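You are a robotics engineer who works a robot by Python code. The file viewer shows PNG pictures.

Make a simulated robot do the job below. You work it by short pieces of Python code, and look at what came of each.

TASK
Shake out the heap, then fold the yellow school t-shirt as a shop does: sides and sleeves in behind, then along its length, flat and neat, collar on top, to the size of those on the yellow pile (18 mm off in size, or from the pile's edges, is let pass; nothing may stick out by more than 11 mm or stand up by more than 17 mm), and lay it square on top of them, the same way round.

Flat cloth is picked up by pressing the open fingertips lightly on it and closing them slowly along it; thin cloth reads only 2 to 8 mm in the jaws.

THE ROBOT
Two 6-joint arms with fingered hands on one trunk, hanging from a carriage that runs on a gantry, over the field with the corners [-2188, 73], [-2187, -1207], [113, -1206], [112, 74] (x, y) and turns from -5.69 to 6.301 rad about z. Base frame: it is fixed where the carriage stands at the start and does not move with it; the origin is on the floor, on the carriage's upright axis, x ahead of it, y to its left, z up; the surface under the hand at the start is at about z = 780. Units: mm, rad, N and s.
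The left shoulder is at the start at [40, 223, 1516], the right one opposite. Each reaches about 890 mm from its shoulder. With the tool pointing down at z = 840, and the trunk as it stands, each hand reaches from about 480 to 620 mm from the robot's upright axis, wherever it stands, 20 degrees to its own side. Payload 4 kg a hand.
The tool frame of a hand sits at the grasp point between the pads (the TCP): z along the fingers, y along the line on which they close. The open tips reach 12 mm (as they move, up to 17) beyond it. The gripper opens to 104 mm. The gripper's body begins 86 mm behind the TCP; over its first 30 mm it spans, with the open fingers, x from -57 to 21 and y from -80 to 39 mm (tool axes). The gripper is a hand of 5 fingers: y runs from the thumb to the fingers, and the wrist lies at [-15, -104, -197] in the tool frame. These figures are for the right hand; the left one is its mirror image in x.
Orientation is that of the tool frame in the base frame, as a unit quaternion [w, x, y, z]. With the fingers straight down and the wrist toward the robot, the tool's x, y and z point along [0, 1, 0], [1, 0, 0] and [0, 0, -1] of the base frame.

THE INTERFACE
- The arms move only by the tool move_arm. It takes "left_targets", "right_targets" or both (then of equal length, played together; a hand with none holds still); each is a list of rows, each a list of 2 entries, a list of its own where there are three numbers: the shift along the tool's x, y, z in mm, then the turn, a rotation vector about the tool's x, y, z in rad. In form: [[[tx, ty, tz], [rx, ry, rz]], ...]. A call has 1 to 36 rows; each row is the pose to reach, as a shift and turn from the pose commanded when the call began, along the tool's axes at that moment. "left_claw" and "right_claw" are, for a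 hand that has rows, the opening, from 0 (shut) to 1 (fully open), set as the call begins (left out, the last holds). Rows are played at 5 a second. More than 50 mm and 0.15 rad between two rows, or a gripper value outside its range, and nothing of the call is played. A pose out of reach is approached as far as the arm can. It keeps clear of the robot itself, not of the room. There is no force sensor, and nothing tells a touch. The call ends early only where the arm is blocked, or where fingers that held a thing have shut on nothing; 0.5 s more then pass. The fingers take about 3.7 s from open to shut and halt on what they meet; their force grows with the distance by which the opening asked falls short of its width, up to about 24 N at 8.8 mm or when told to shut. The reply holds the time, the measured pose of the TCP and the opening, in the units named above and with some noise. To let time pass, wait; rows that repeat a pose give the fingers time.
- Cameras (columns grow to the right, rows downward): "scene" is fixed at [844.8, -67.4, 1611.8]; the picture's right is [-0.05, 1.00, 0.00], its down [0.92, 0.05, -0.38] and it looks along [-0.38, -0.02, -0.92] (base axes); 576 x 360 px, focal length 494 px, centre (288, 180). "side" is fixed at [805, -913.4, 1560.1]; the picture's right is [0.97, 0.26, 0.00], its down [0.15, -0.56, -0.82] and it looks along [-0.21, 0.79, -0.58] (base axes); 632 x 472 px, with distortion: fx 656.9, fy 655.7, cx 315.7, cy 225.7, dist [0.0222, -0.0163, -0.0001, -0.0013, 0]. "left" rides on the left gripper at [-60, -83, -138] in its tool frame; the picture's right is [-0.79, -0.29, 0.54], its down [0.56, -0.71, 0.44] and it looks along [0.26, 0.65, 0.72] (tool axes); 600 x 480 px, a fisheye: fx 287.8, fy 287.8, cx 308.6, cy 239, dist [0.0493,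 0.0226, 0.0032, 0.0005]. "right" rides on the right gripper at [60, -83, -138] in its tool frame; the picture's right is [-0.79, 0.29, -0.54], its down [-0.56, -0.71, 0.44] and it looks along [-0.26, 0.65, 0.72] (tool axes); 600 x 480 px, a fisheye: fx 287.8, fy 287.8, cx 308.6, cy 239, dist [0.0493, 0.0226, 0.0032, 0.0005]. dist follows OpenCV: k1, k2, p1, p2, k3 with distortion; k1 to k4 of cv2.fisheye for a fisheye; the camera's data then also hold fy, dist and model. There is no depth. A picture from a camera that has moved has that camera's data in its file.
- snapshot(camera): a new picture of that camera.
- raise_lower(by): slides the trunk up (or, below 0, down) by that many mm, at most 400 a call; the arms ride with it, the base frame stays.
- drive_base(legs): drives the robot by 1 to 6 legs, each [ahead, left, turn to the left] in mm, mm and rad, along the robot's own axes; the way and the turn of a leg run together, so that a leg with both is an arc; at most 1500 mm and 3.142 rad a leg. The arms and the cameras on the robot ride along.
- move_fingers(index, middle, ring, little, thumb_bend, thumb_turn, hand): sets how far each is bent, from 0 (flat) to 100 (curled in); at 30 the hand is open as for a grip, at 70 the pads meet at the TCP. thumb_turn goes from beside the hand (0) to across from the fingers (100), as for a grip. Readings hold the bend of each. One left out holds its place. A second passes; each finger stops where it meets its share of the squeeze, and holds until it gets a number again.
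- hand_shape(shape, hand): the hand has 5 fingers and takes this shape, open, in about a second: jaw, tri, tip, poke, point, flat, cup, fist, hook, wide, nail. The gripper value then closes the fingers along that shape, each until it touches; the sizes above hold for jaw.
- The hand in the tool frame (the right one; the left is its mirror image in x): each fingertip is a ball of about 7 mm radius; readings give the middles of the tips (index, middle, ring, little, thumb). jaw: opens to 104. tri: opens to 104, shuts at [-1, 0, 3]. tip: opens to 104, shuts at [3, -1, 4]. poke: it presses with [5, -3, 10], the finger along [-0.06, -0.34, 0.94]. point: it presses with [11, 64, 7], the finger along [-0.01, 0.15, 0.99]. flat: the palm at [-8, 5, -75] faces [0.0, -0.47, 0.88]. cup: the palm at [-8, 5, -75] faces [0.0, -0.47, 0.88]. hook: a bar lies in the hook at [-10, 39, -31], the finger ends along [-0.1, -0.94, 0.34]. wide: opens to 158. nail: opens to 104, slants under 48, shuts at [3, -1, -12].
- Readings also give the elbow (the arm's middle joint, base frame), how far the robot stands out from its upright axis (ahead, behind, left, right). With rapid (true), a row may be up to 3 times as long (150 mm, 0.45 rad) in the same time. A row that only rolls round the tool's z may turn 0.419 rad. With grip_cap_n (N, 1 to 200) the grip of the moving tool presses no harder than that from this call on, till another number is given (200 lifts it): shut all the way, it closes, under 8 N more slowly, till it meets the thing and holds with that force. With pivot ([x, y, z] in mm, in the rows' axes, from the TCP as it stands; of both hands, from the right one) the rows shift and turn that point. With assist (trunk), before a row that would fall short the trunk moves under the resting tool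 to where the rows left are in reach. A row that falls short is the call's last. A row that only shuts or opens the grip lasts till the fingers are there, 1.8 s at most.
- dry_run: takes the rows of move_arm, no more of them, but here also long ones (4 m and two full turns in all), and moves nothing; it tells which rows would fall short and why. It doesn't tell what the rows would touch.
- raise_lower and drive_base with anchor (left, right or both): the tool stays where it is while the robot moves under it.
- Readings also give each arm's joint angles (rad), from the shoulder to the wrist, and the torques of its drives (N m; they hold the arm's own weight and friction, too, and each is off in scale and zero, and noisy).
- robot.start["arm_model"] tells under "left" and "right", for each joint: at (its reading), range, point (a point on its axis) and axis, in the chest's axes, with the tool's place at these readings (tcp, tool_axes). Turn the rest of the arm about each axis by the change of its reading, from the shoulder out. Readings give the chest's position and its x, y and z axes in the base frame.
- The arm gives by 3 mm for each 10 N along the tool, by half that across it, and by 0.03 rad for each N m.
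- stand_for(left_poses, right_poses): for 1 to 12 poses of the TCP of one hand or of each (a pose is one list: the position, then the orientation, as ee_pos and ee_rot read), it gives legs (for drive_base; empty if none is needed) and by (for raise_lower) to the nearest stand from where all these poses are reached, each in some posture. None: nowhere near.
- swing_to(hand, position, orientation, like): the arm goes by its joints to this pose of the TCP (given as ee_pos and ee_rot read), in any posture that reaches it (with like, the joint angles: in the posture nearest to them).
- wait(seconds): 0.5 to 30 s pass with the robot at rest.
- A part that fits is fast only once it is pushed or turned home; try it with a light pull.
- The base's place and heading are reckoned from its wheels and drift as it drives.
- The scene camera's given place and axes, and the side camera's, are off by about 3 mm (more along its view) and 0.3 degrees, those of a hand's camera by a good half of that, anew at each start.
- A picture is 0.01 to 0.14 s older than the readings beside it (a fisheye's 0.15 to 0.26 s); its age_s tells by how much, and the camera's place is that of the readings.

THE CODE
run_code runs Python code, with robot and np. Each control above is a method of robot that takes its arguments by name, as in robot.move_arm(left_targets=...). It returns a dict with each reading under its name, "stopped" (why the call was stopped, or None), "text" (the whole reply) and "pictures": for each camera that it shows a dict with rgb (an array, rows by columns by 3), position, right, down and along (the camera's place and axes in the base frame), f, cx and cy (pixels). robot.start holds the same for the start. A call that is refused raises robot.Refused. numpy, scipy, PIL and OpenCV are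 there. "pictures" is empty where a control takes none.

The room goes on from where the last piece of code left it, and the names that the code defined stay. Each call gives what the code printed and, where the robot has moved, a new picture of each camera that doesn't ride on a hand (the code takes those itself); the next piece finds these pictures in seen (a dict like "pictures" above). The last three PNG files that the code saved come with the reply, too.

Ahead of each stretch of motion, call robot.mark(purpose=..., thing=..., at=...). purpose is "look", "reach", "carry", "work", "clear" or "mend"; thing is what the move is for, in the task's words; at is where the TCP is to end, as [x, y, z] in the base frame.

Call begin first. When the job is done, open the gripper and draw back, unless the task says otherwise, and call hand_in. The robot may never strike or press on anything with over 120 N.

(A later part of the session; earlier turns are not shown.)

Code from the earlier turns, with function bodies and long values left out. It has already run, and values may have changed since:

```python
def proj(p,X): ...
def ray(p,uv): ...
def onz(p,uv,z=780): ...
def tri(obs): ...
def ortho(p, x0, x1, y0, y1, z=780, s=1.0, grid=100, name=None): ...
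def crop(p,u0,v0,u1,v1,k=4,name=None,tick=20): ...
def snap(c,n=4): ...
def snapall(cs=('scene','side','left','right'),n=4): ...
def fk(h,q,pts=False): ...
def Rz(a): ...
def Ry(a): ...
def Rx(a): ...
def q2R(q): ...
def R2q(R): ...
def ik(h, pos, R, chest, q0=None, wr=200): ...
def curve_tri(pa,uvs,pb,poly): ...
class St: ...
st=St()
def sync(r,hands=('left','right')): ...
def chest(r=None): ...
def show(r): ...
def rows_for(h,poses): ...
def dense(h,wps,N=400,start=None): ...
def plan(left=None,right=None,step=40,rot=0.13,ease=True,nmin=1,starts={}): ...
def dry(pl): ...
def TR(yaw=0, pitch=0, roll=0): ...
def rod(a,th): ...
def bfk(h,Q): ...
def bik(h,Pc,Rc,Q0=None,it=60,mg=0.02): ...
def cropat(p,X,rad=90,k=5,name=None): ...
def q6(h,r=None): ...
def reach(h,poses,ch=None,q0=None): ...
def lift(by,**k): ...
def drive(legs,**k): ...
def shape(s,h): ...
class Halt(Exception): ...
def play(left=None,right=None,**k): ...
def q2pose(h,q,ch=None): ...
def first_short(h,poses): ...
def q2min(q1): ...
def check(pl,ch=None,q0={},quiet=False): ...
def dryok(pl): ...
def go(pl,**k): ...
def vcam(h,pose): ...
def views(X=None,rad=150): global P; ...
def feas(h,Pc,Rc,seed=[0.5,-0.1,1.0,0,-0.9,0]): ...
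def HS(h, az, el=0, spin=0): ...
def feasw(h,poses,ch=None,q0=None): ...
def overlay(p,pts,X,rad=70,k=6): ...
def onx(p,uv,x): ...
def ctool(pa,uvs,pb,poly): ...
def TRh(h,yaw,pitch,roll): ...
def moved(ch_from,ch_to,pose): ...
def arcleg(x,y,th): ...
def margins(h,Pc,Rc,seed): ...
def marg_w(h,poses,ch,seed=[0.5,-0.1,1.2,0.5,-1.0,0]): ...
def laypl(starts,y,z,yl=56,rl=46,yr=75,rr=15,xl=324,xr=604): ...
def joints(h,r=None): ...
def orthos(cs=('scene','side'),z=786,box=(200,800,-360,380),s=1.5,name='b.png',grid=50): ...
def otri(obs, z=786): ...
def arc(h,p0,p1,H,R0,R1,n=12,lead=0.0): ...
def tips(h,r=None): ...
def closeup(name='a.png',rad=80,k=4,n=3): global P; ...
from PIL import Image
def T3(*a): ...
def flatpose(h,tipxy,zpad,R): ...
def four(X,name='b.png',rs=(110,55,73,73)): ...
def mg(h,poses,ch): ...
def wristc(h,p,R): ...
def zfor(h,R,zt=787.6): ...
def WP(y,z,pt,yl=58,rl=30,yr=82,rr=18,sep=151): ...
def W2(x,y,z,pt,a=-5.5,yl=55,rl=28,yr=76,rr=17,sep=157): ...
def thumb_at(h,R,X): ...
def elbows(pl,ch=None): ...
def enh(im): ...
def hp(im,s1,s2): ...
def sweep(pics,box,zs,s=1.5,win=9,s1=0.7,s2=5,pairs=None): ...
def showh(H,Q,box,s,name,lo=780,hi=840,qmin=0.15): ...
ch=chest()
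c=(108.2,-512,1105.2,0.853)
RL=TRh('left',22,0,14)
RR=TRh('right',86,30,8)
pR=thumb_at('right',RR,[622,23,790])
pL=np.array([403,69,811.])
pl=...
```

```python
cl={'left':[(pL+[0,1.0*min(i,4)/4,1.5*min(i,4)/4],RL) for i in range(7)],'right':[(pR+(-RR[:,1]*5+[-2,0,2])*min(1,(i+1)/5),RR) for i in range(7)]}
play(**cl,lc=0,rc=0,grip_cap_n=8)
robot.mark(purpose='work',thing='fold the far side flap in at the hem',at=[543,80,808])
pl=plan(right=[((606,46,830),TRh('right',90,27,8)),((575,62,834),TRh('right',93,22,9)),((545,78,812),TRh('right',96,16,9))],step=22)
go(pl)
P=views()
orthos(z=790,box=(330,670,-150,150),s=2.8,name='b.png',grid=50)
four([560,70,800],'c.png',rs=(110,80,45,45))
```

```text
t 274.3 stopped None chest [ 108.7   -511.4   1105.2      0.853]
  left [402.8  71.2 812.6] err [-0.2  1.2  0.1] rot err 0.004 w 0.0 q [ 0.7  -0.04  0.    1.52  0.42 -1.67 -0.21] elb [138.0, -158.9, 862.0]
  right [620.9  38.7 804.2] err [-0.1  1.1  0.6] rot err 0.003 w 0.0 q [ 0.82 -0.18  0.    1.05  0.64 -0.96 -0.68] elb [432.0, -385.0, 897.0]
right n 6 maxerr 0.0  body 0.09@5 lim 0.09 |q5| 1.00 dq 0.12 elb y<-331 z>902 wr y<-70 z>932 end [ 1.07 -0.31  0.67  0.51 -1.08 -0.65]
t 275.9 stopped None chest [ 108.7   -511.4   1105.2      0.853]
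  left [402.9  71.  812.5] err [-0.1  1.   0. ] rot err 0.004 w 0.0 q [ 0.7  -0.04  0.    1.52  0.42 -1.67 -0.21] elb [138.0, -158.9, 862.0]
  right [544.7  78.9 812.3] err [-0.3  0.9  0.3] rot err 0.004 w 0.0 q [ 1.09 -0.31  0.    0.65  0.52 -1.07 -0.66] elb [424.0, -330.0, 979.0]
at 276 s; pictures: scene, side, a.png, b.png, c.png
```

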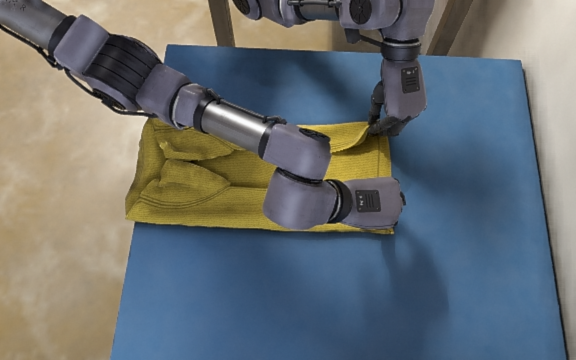

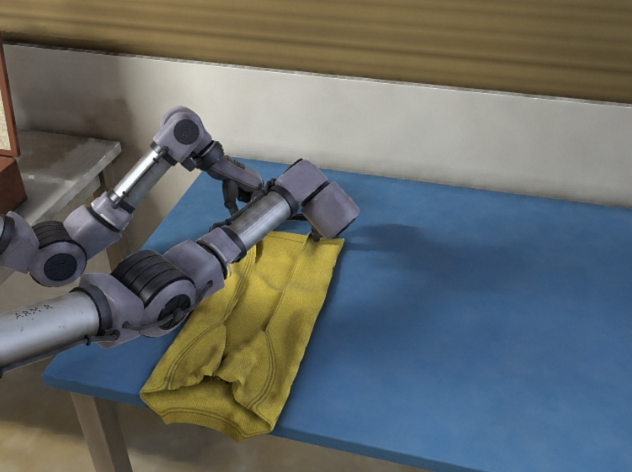

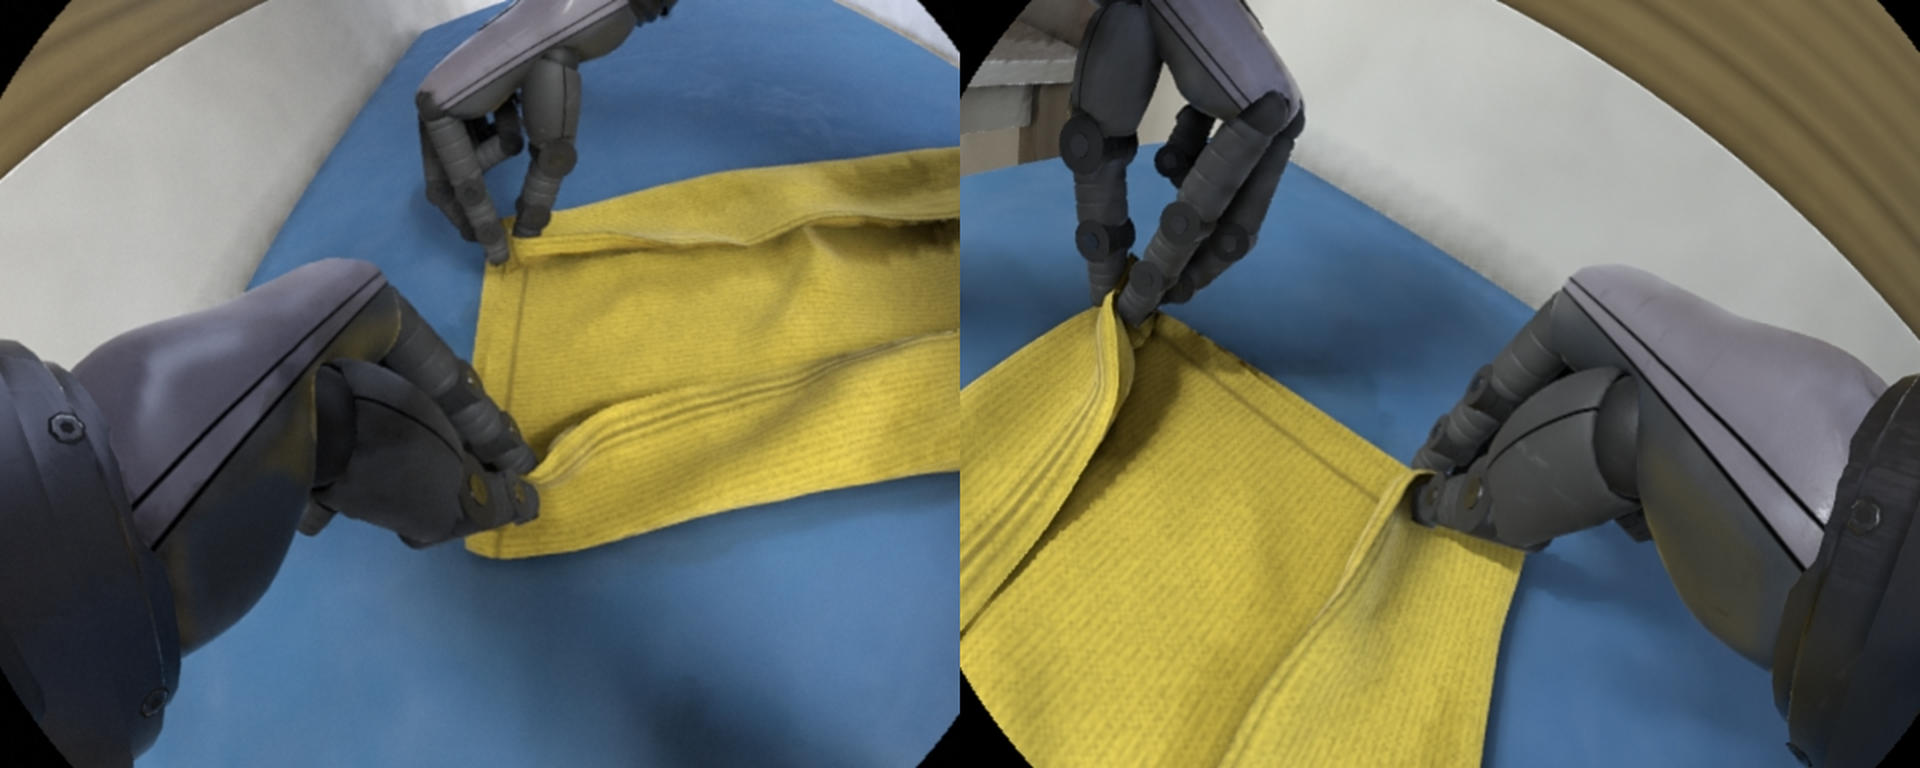

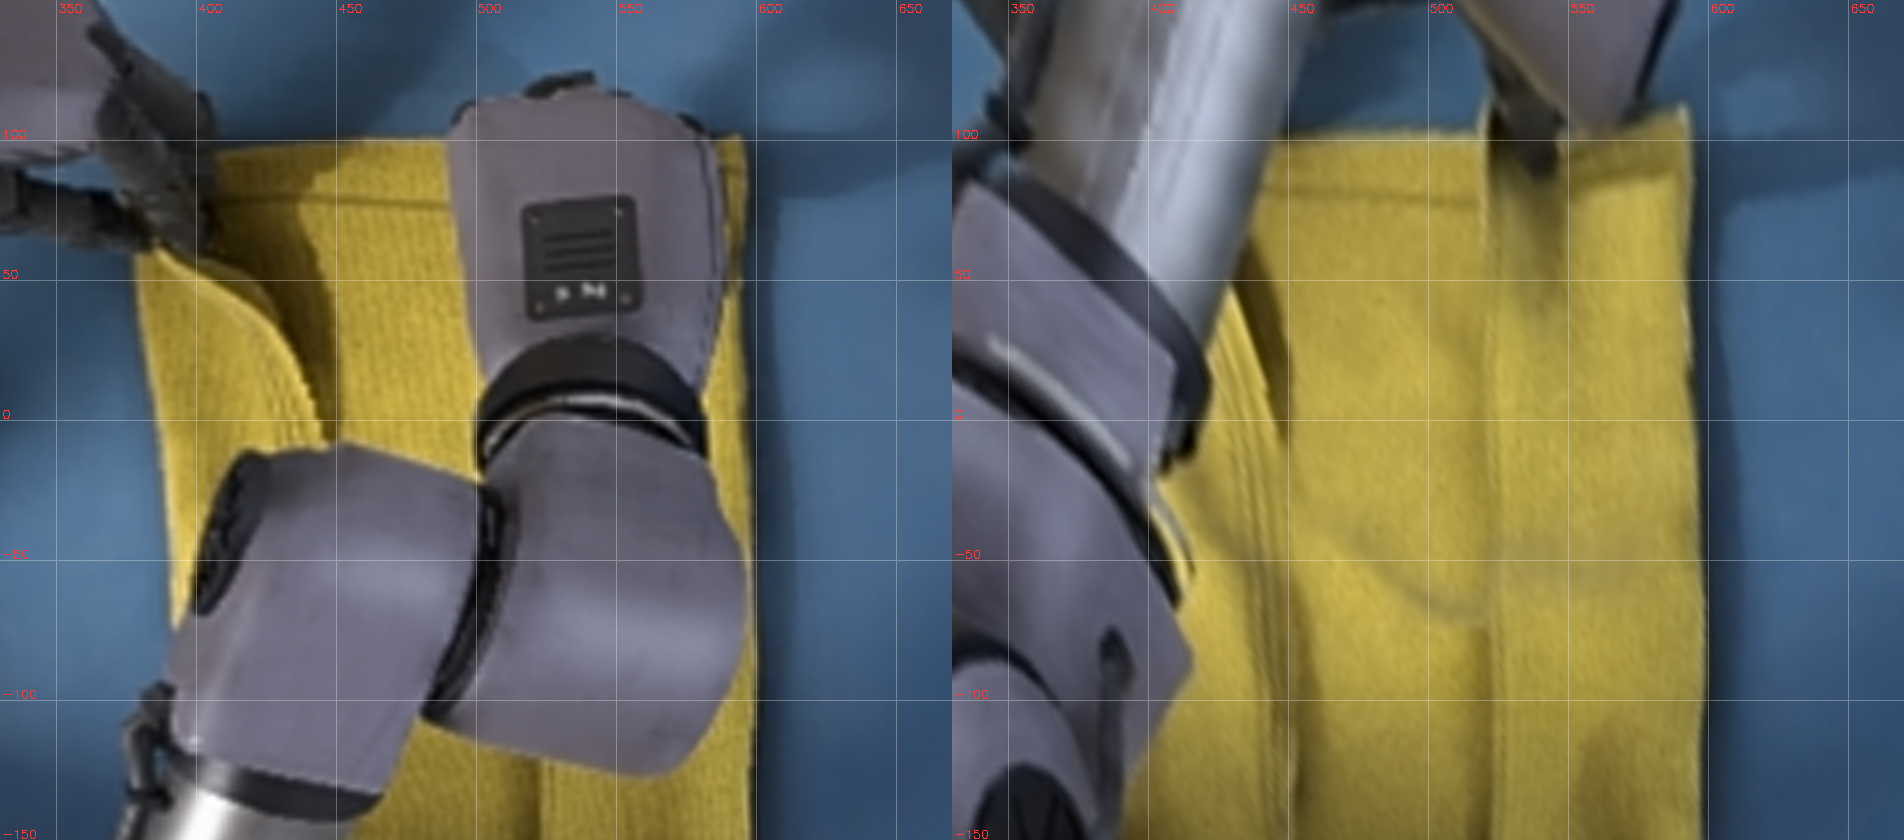

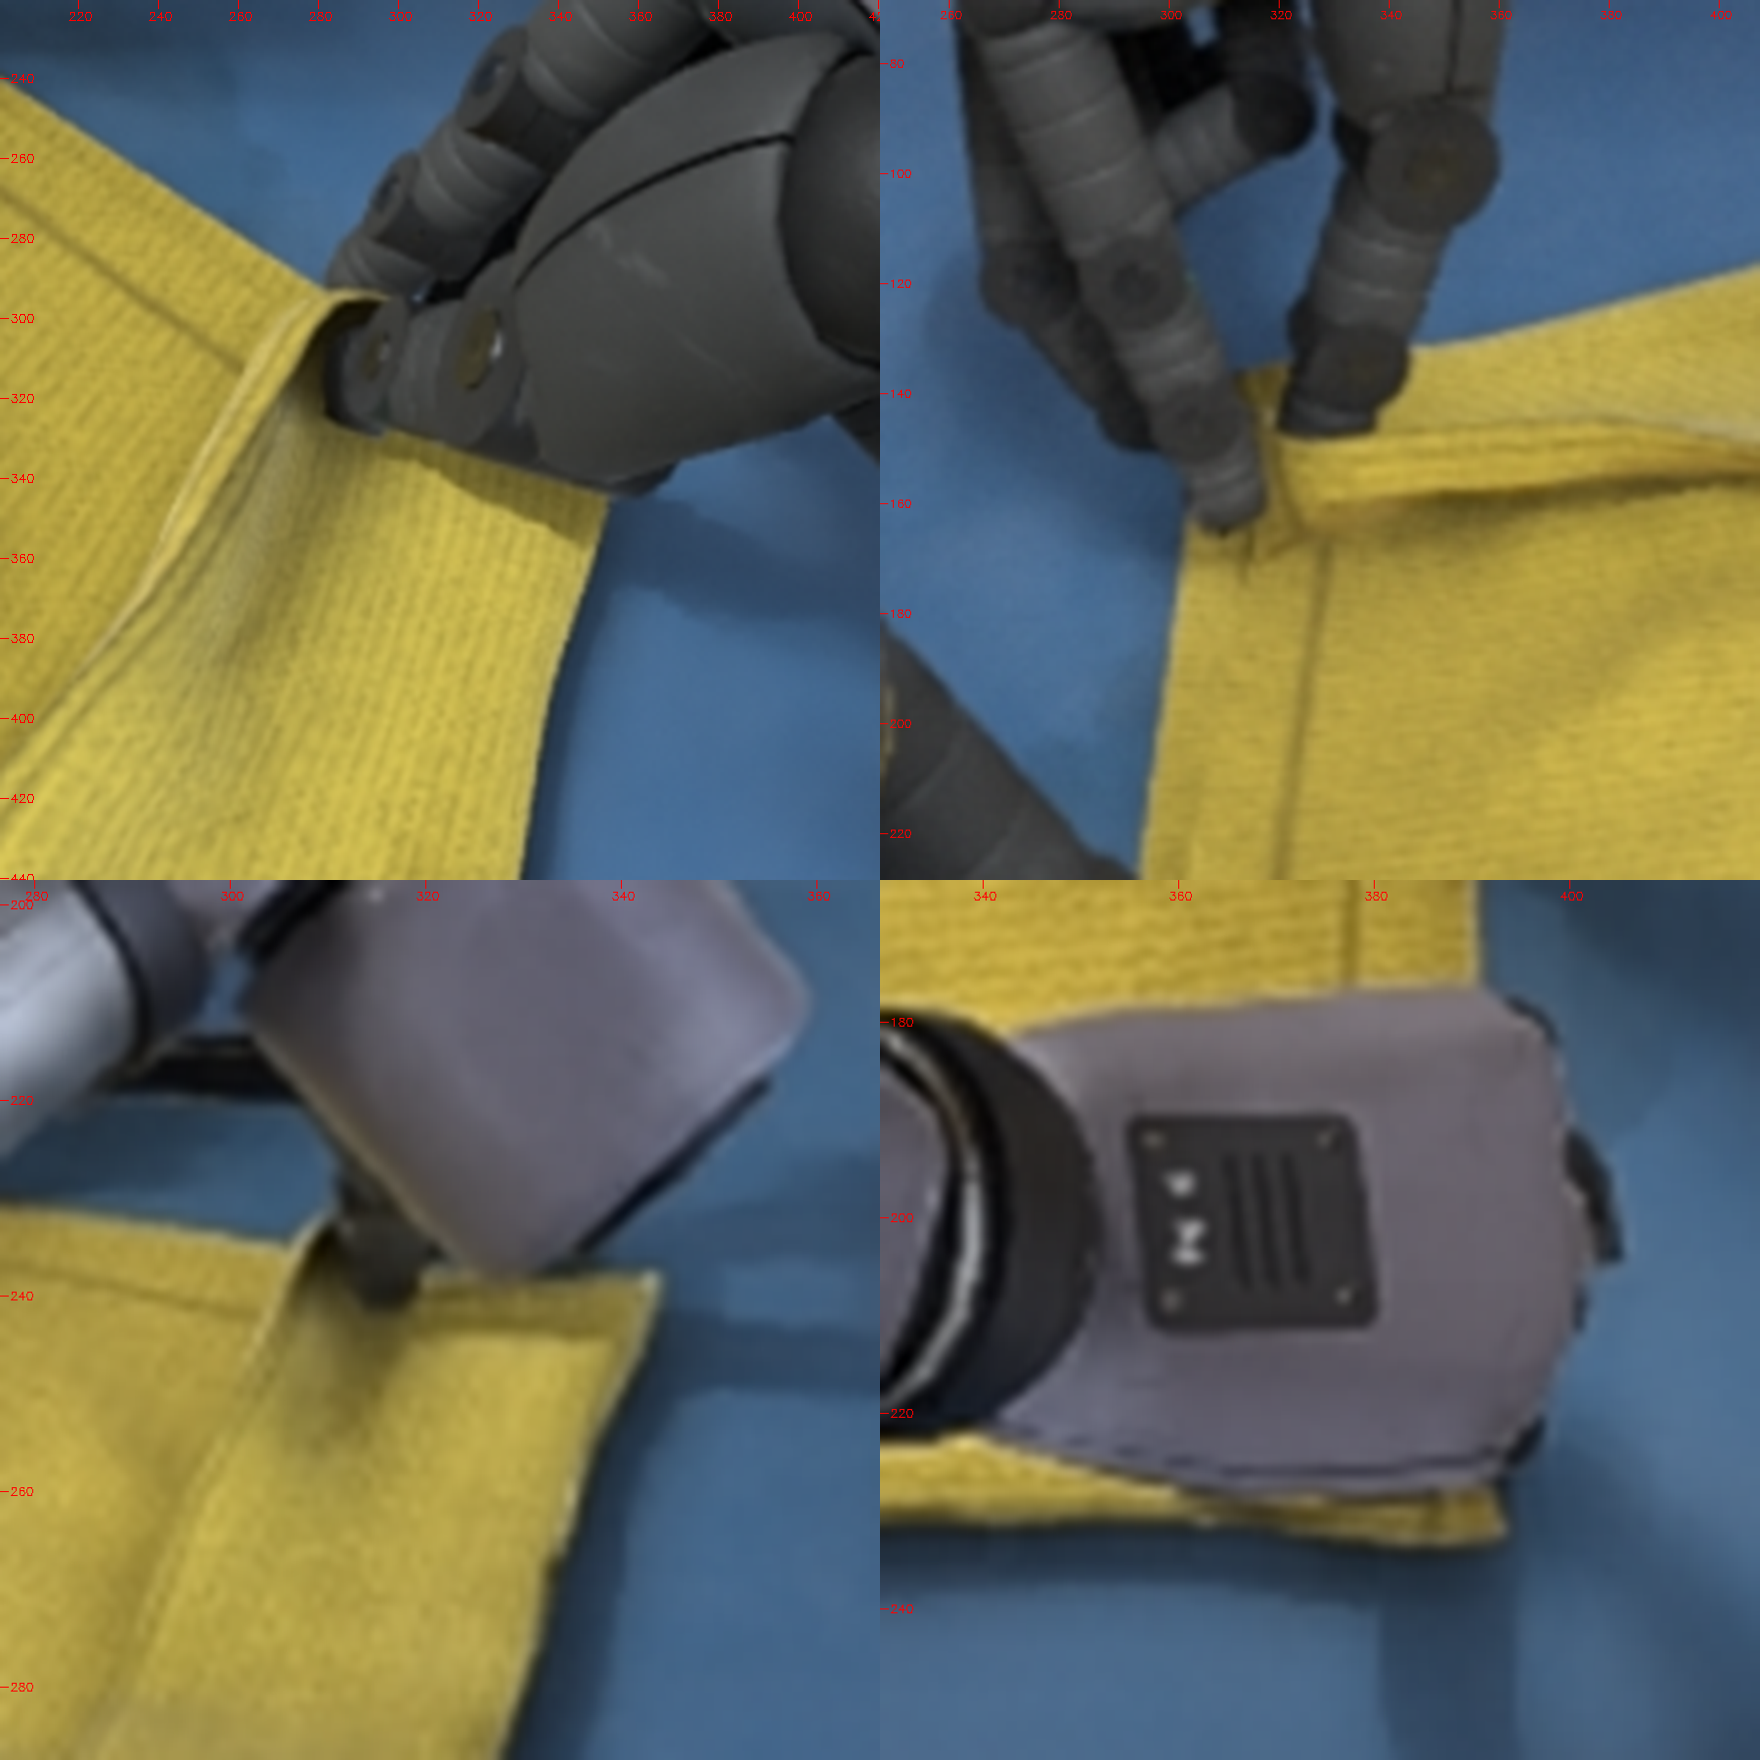

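```python
robot.mark(purpose='clear',thing='far side flap',at=[600,60,870])
pl=plan(right=[((540,88,813),TRh('right',97,22,9)),((538,95,822),TRh('right',97,30,9))],step=6,rot=0.06,ease=False)
pl2=plan(right=[((555,85,855),TRh('right',93,28,10)),((600,60,870),TRh('right',84,25,12))],step=30,starts={'right':pl['right'][-1]})
go({'right':[st.cmd['right']]+pl['right']+pl2['right']},rc=0.3)
robot.mark(purpose='work',thing='fold the near side flap in at the hem',at=[456,78,806])
pl=plan(left=[((428,76,820),TRh('left',22,-5,14)),((456,79,807),TRh('left',22,-12,13))],step=16)
go(pl)
P=views()
orthos(z=790,box=(330,670,-150,150),s=2.8,name='b.png',grid=50)
```

```text
right n 11 maxerr 0.0  body 0.09@0 lim 0.09 |q5| 0.98 dq 0.10 elb y<-331 z>936 wr y<-70 z>936 end [ 0.95 -0.25  1.03  0.51 -1.09 -0.47]
t 279.5 stopped None chest [ 108.6   -511.4   1105.2      0.853]
  left [402.6  71.1 812.4] err [-0.4  1.1 -0.1] rot err 0.004 w 0.0 q [ 0.7  -0.04  0.    1.52  0.42 -1.67 -0.21] elb [138.0, -158.9, 862.0]
  right [600.4  60.7 870.4] err [0.4 0.7 0.4] rot err 0.006 w 30.4 q [ 0.95 -0.25  0.    1.02  0.51 -1.09 -0.48] elb [430.0, -355.0, 936.0]
left n 5 maxerr 0.0  body 0.26@4 lim 0.26 |q5| 1.63 dq 0.14 elb y<-142 z>870 wr y<110 z>1006 end [ 0.96 -0.14  1.02  0.25 -1.63 -0.21]
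t 281.1 stopped None chest [ 108.6   -511.6   1105.2      0.853]
  left [455.7  79.5 807. ] err [-0.3  0.5  0. ] rot err 0.003 w 0.0 q [ 0.97 -0.14  0.    1.01  0.25 -1.63 -0.21] elb [198.0, -141.0, 936.0]
  right [600.   60.7 869.9] err [ 0.   0.7 -0.1] rot err 0.004 w 30.4 q [ 0.95 -0.25  0.    1.02  0.51 -1.09 -0.48] elb [430.0, -355.0, 936.0]
at 281 s; pictures: scene, side, a.png, b.png
```

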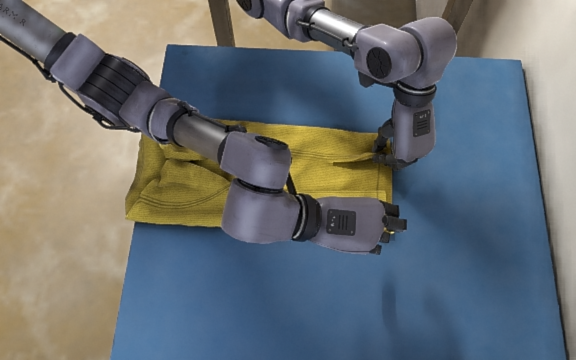

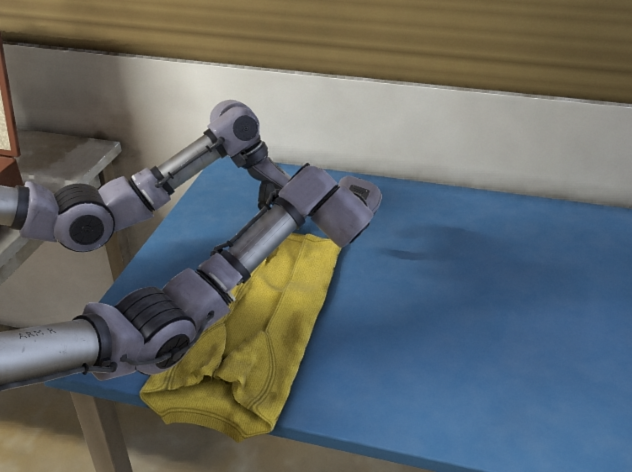

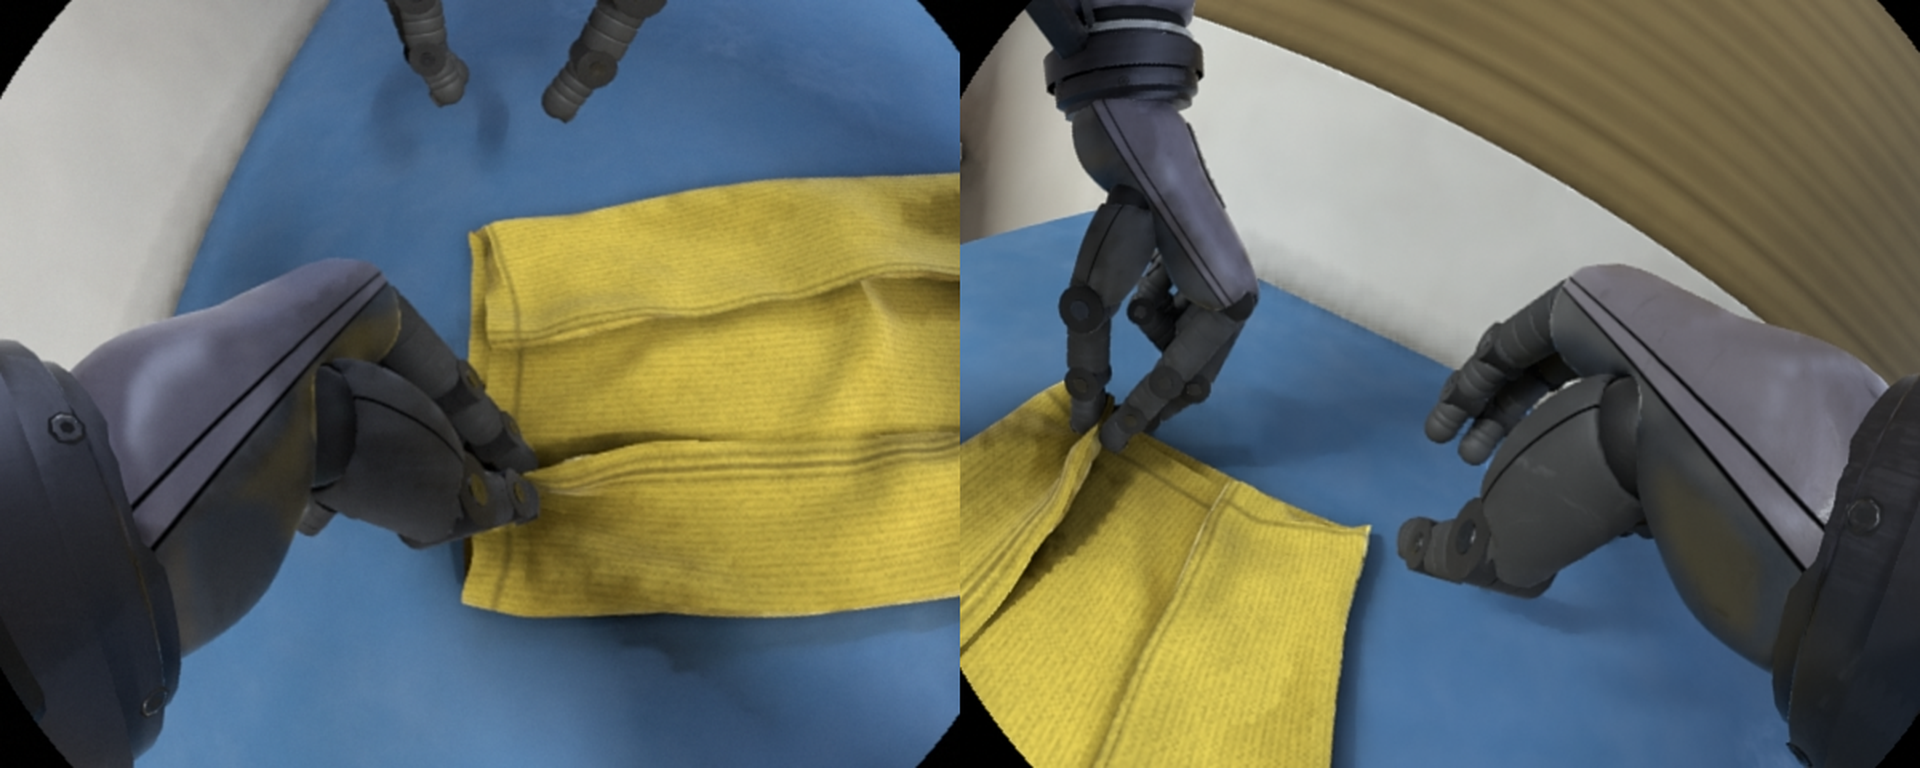

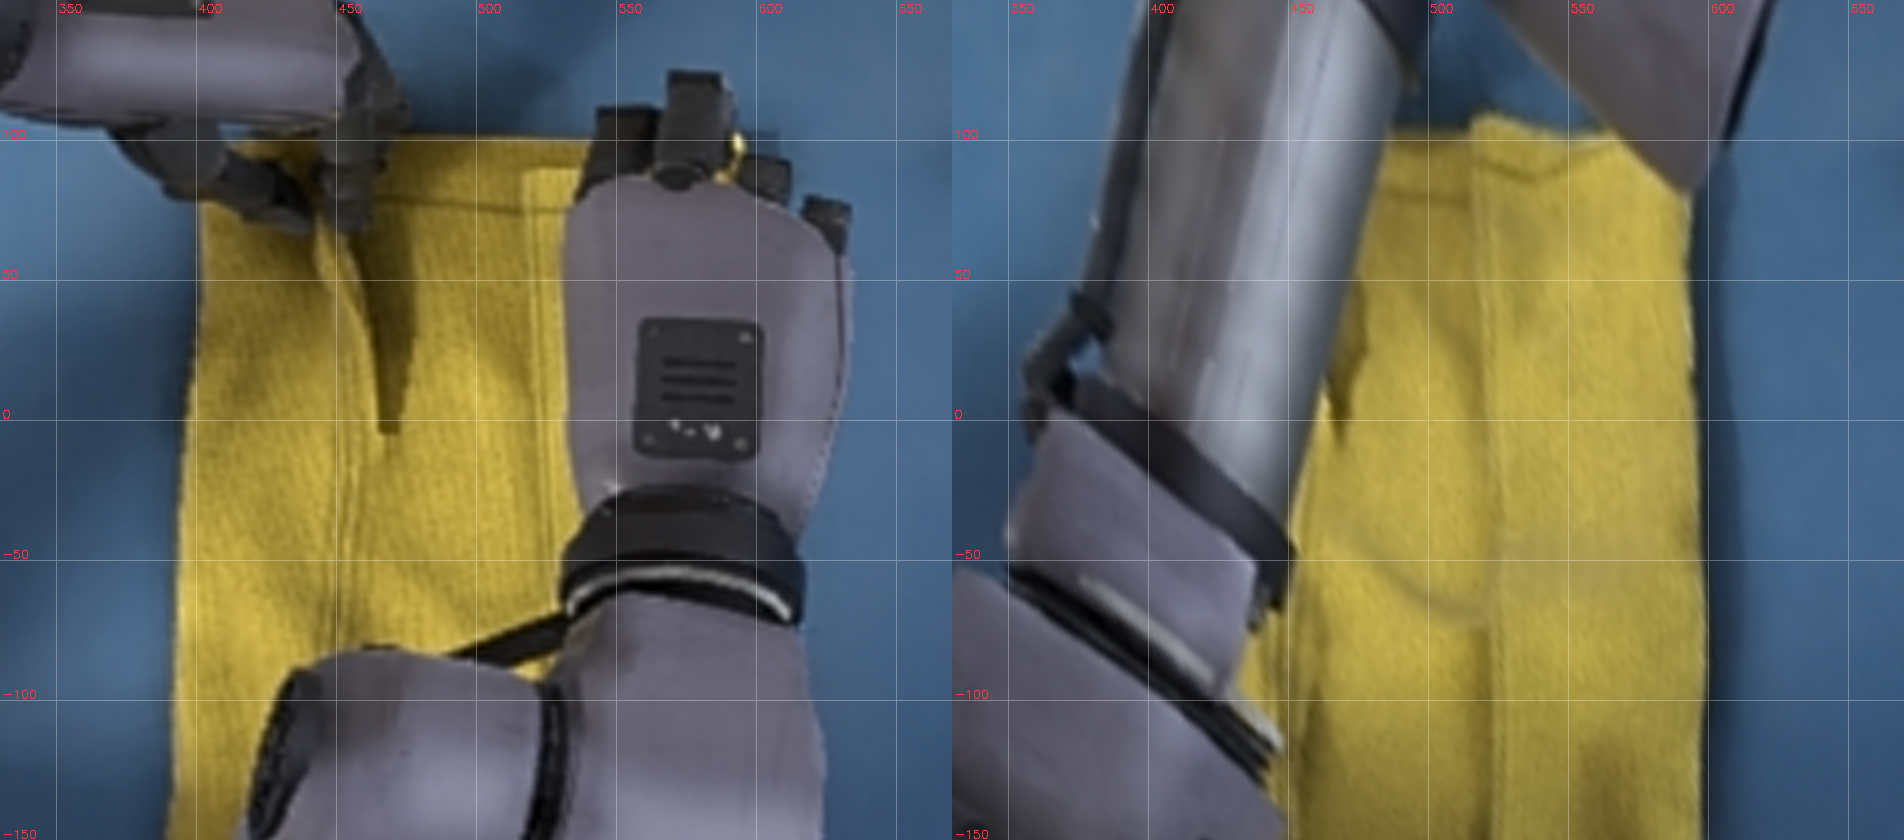

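```python
robot.mark(purpose='clear',thing='near side flap',at=[470,80,850])
pl=plan(left=[((470,83,807),TRh('left',22,-6,13)),((484,86,813),TRh('left',22,2,13))],step=7,rot=0.06,ease=False)
pl2=plan(left=[((478,82,838),TRh('left',20,2,13)),((446,66,850),TRh('left',16,0,10))],step=25,starts={'left':pl['left'][-1]})
go({'left':[st.cmd['left']]+pl['left']+pl2['left']},lc=0.3)
P=views()
orthos(z=790,box=(330,670,-150,150),s=2.8,name='b.png',grid=50)
```

```text
left n 10 maxerr 0.0  body 0.25@9 lim 0.26 |q5| 1.46 dq 0.10 elb y<-142 z>900 wr y<110 z>998 end [ 0.84 -0.13  1.38  0.34 -1.7  -0.31]
t 284.4 stopped None chest [ 108.7   -511.4   1105.3      0.853]
  left [446.1  66.8 850.2] err [0.1 0.8 0.2] rot err 0.005 w 30.4 q [ 0.84 -0.13  0.    1.38  0.35 -1.69 -0.3 ] elb [180.0, -156.0, 899.0]
  right [600.3  60.9 870.1] err [0.3 0.9 0.1] rot err 0.004 w 30.4 q [ 0.95 -0.25  0.    1.02  0.51 -1.09 -0.48] elb [430.0, -355.0, 936.0]
at 284 s; pictures: scene, side, a.png, b.png
```

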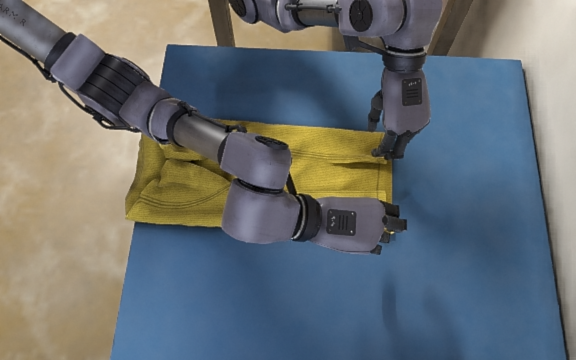

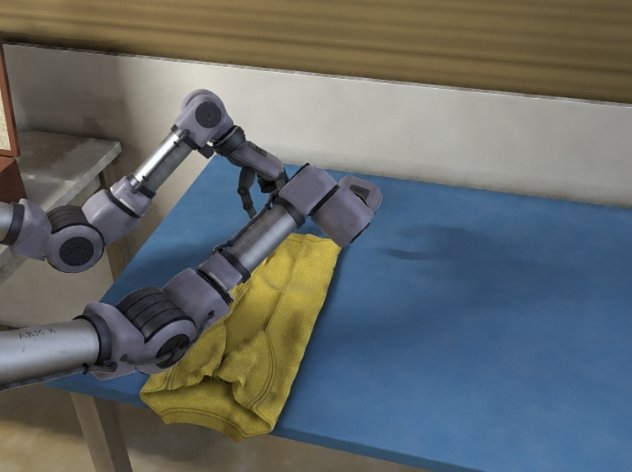

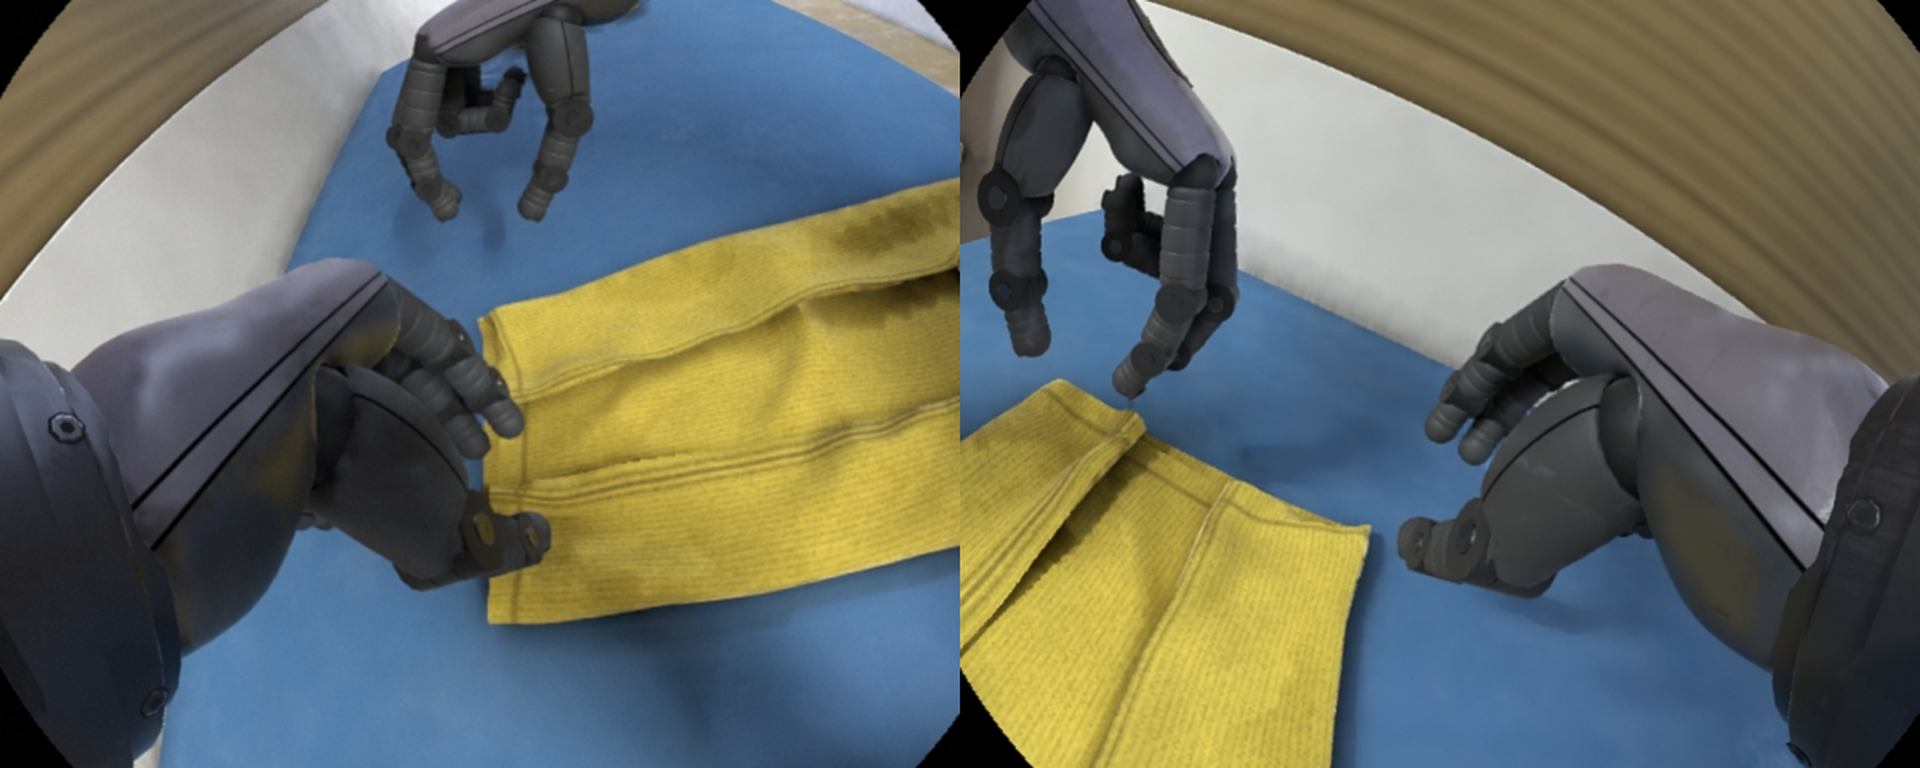

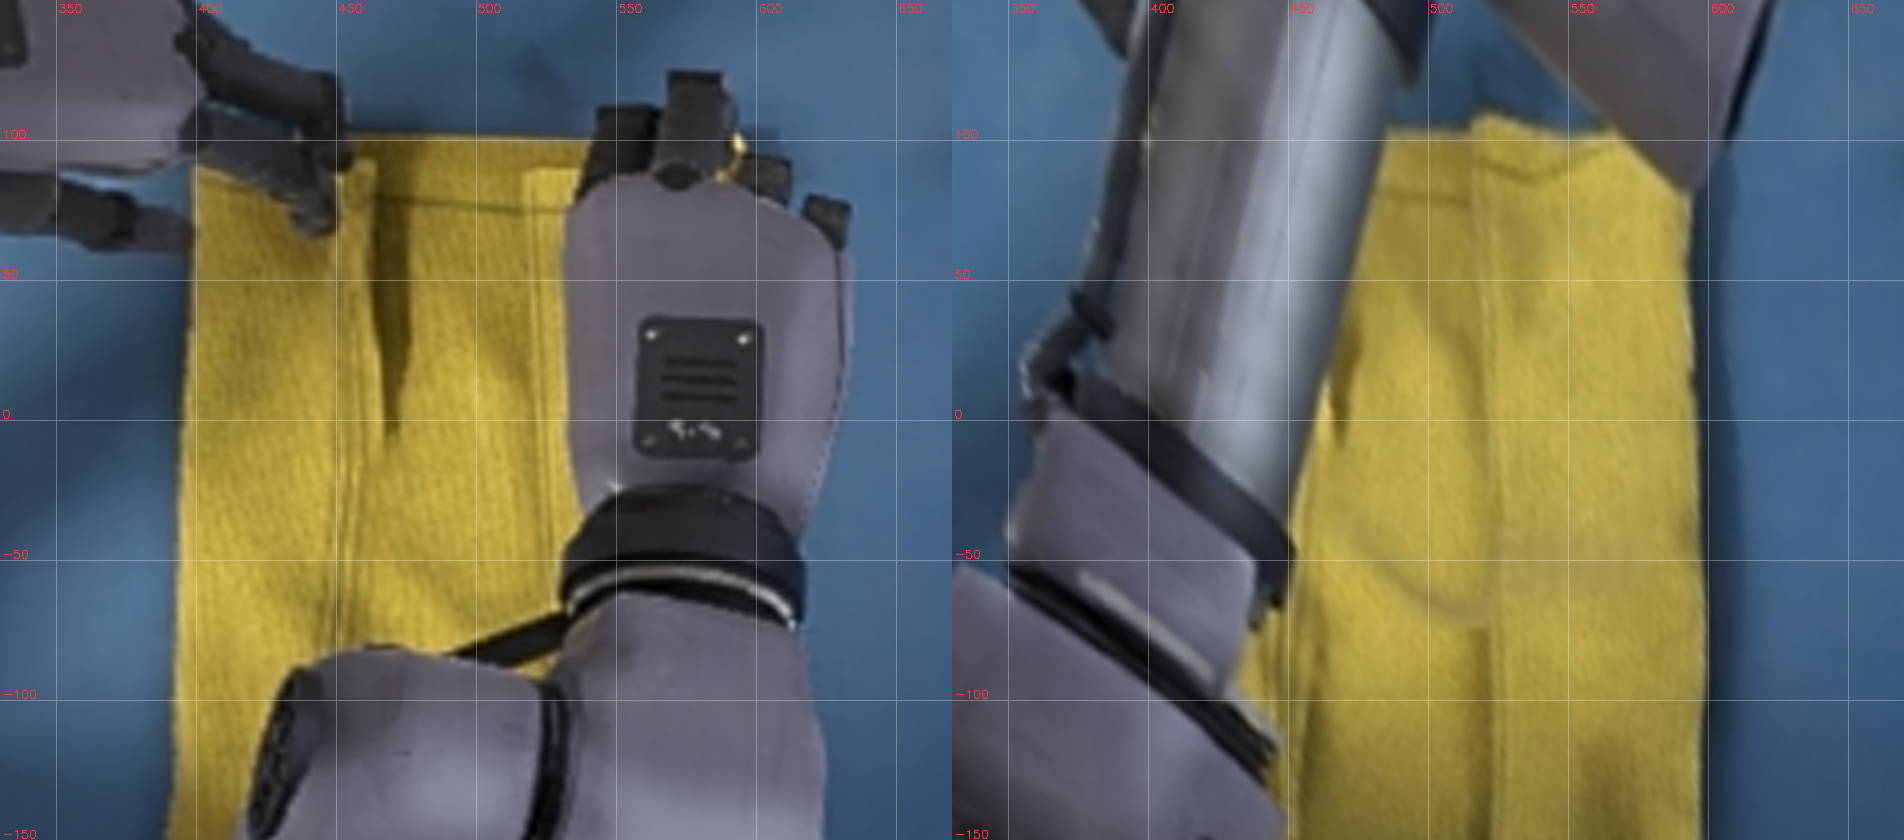

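```python
robot.mark(purpose='reach',thing='near side flap at mid-length',at=[445,-125,795])
drive([arcleg(108.6,-700,0.853)])
P=views(); P35=P
Image.fromarray(np.hstack([ortho(P[c],340,660,-400,130,z=792,s=2.0,grid=50) for c in ('scene','left','right')])).save('b.png')
```

```text
t 286.5 stopped None chest [ 109.1   -700.5   1105.3      0.852]
  left [ 446.3 -122.2  850.5] err [0. 0. 0.] rot err 0.000 w 30.4 q [ 0.84 -0.12  0.    1.38  0.35 -1.7  -0.3 ] elb [180.0, -345.0, 900.0]
  right [ 600.5 -128.   870.6] err [0. 0. 0.] rot err 0.000 w 30.4 q [ 0.96 -0.25  0.    1.02  0.51 -1.09 -0.48] elb [431.0, -544.0, 937.0]
at 287 s; pictures: scene, side, a.png, b.png
```

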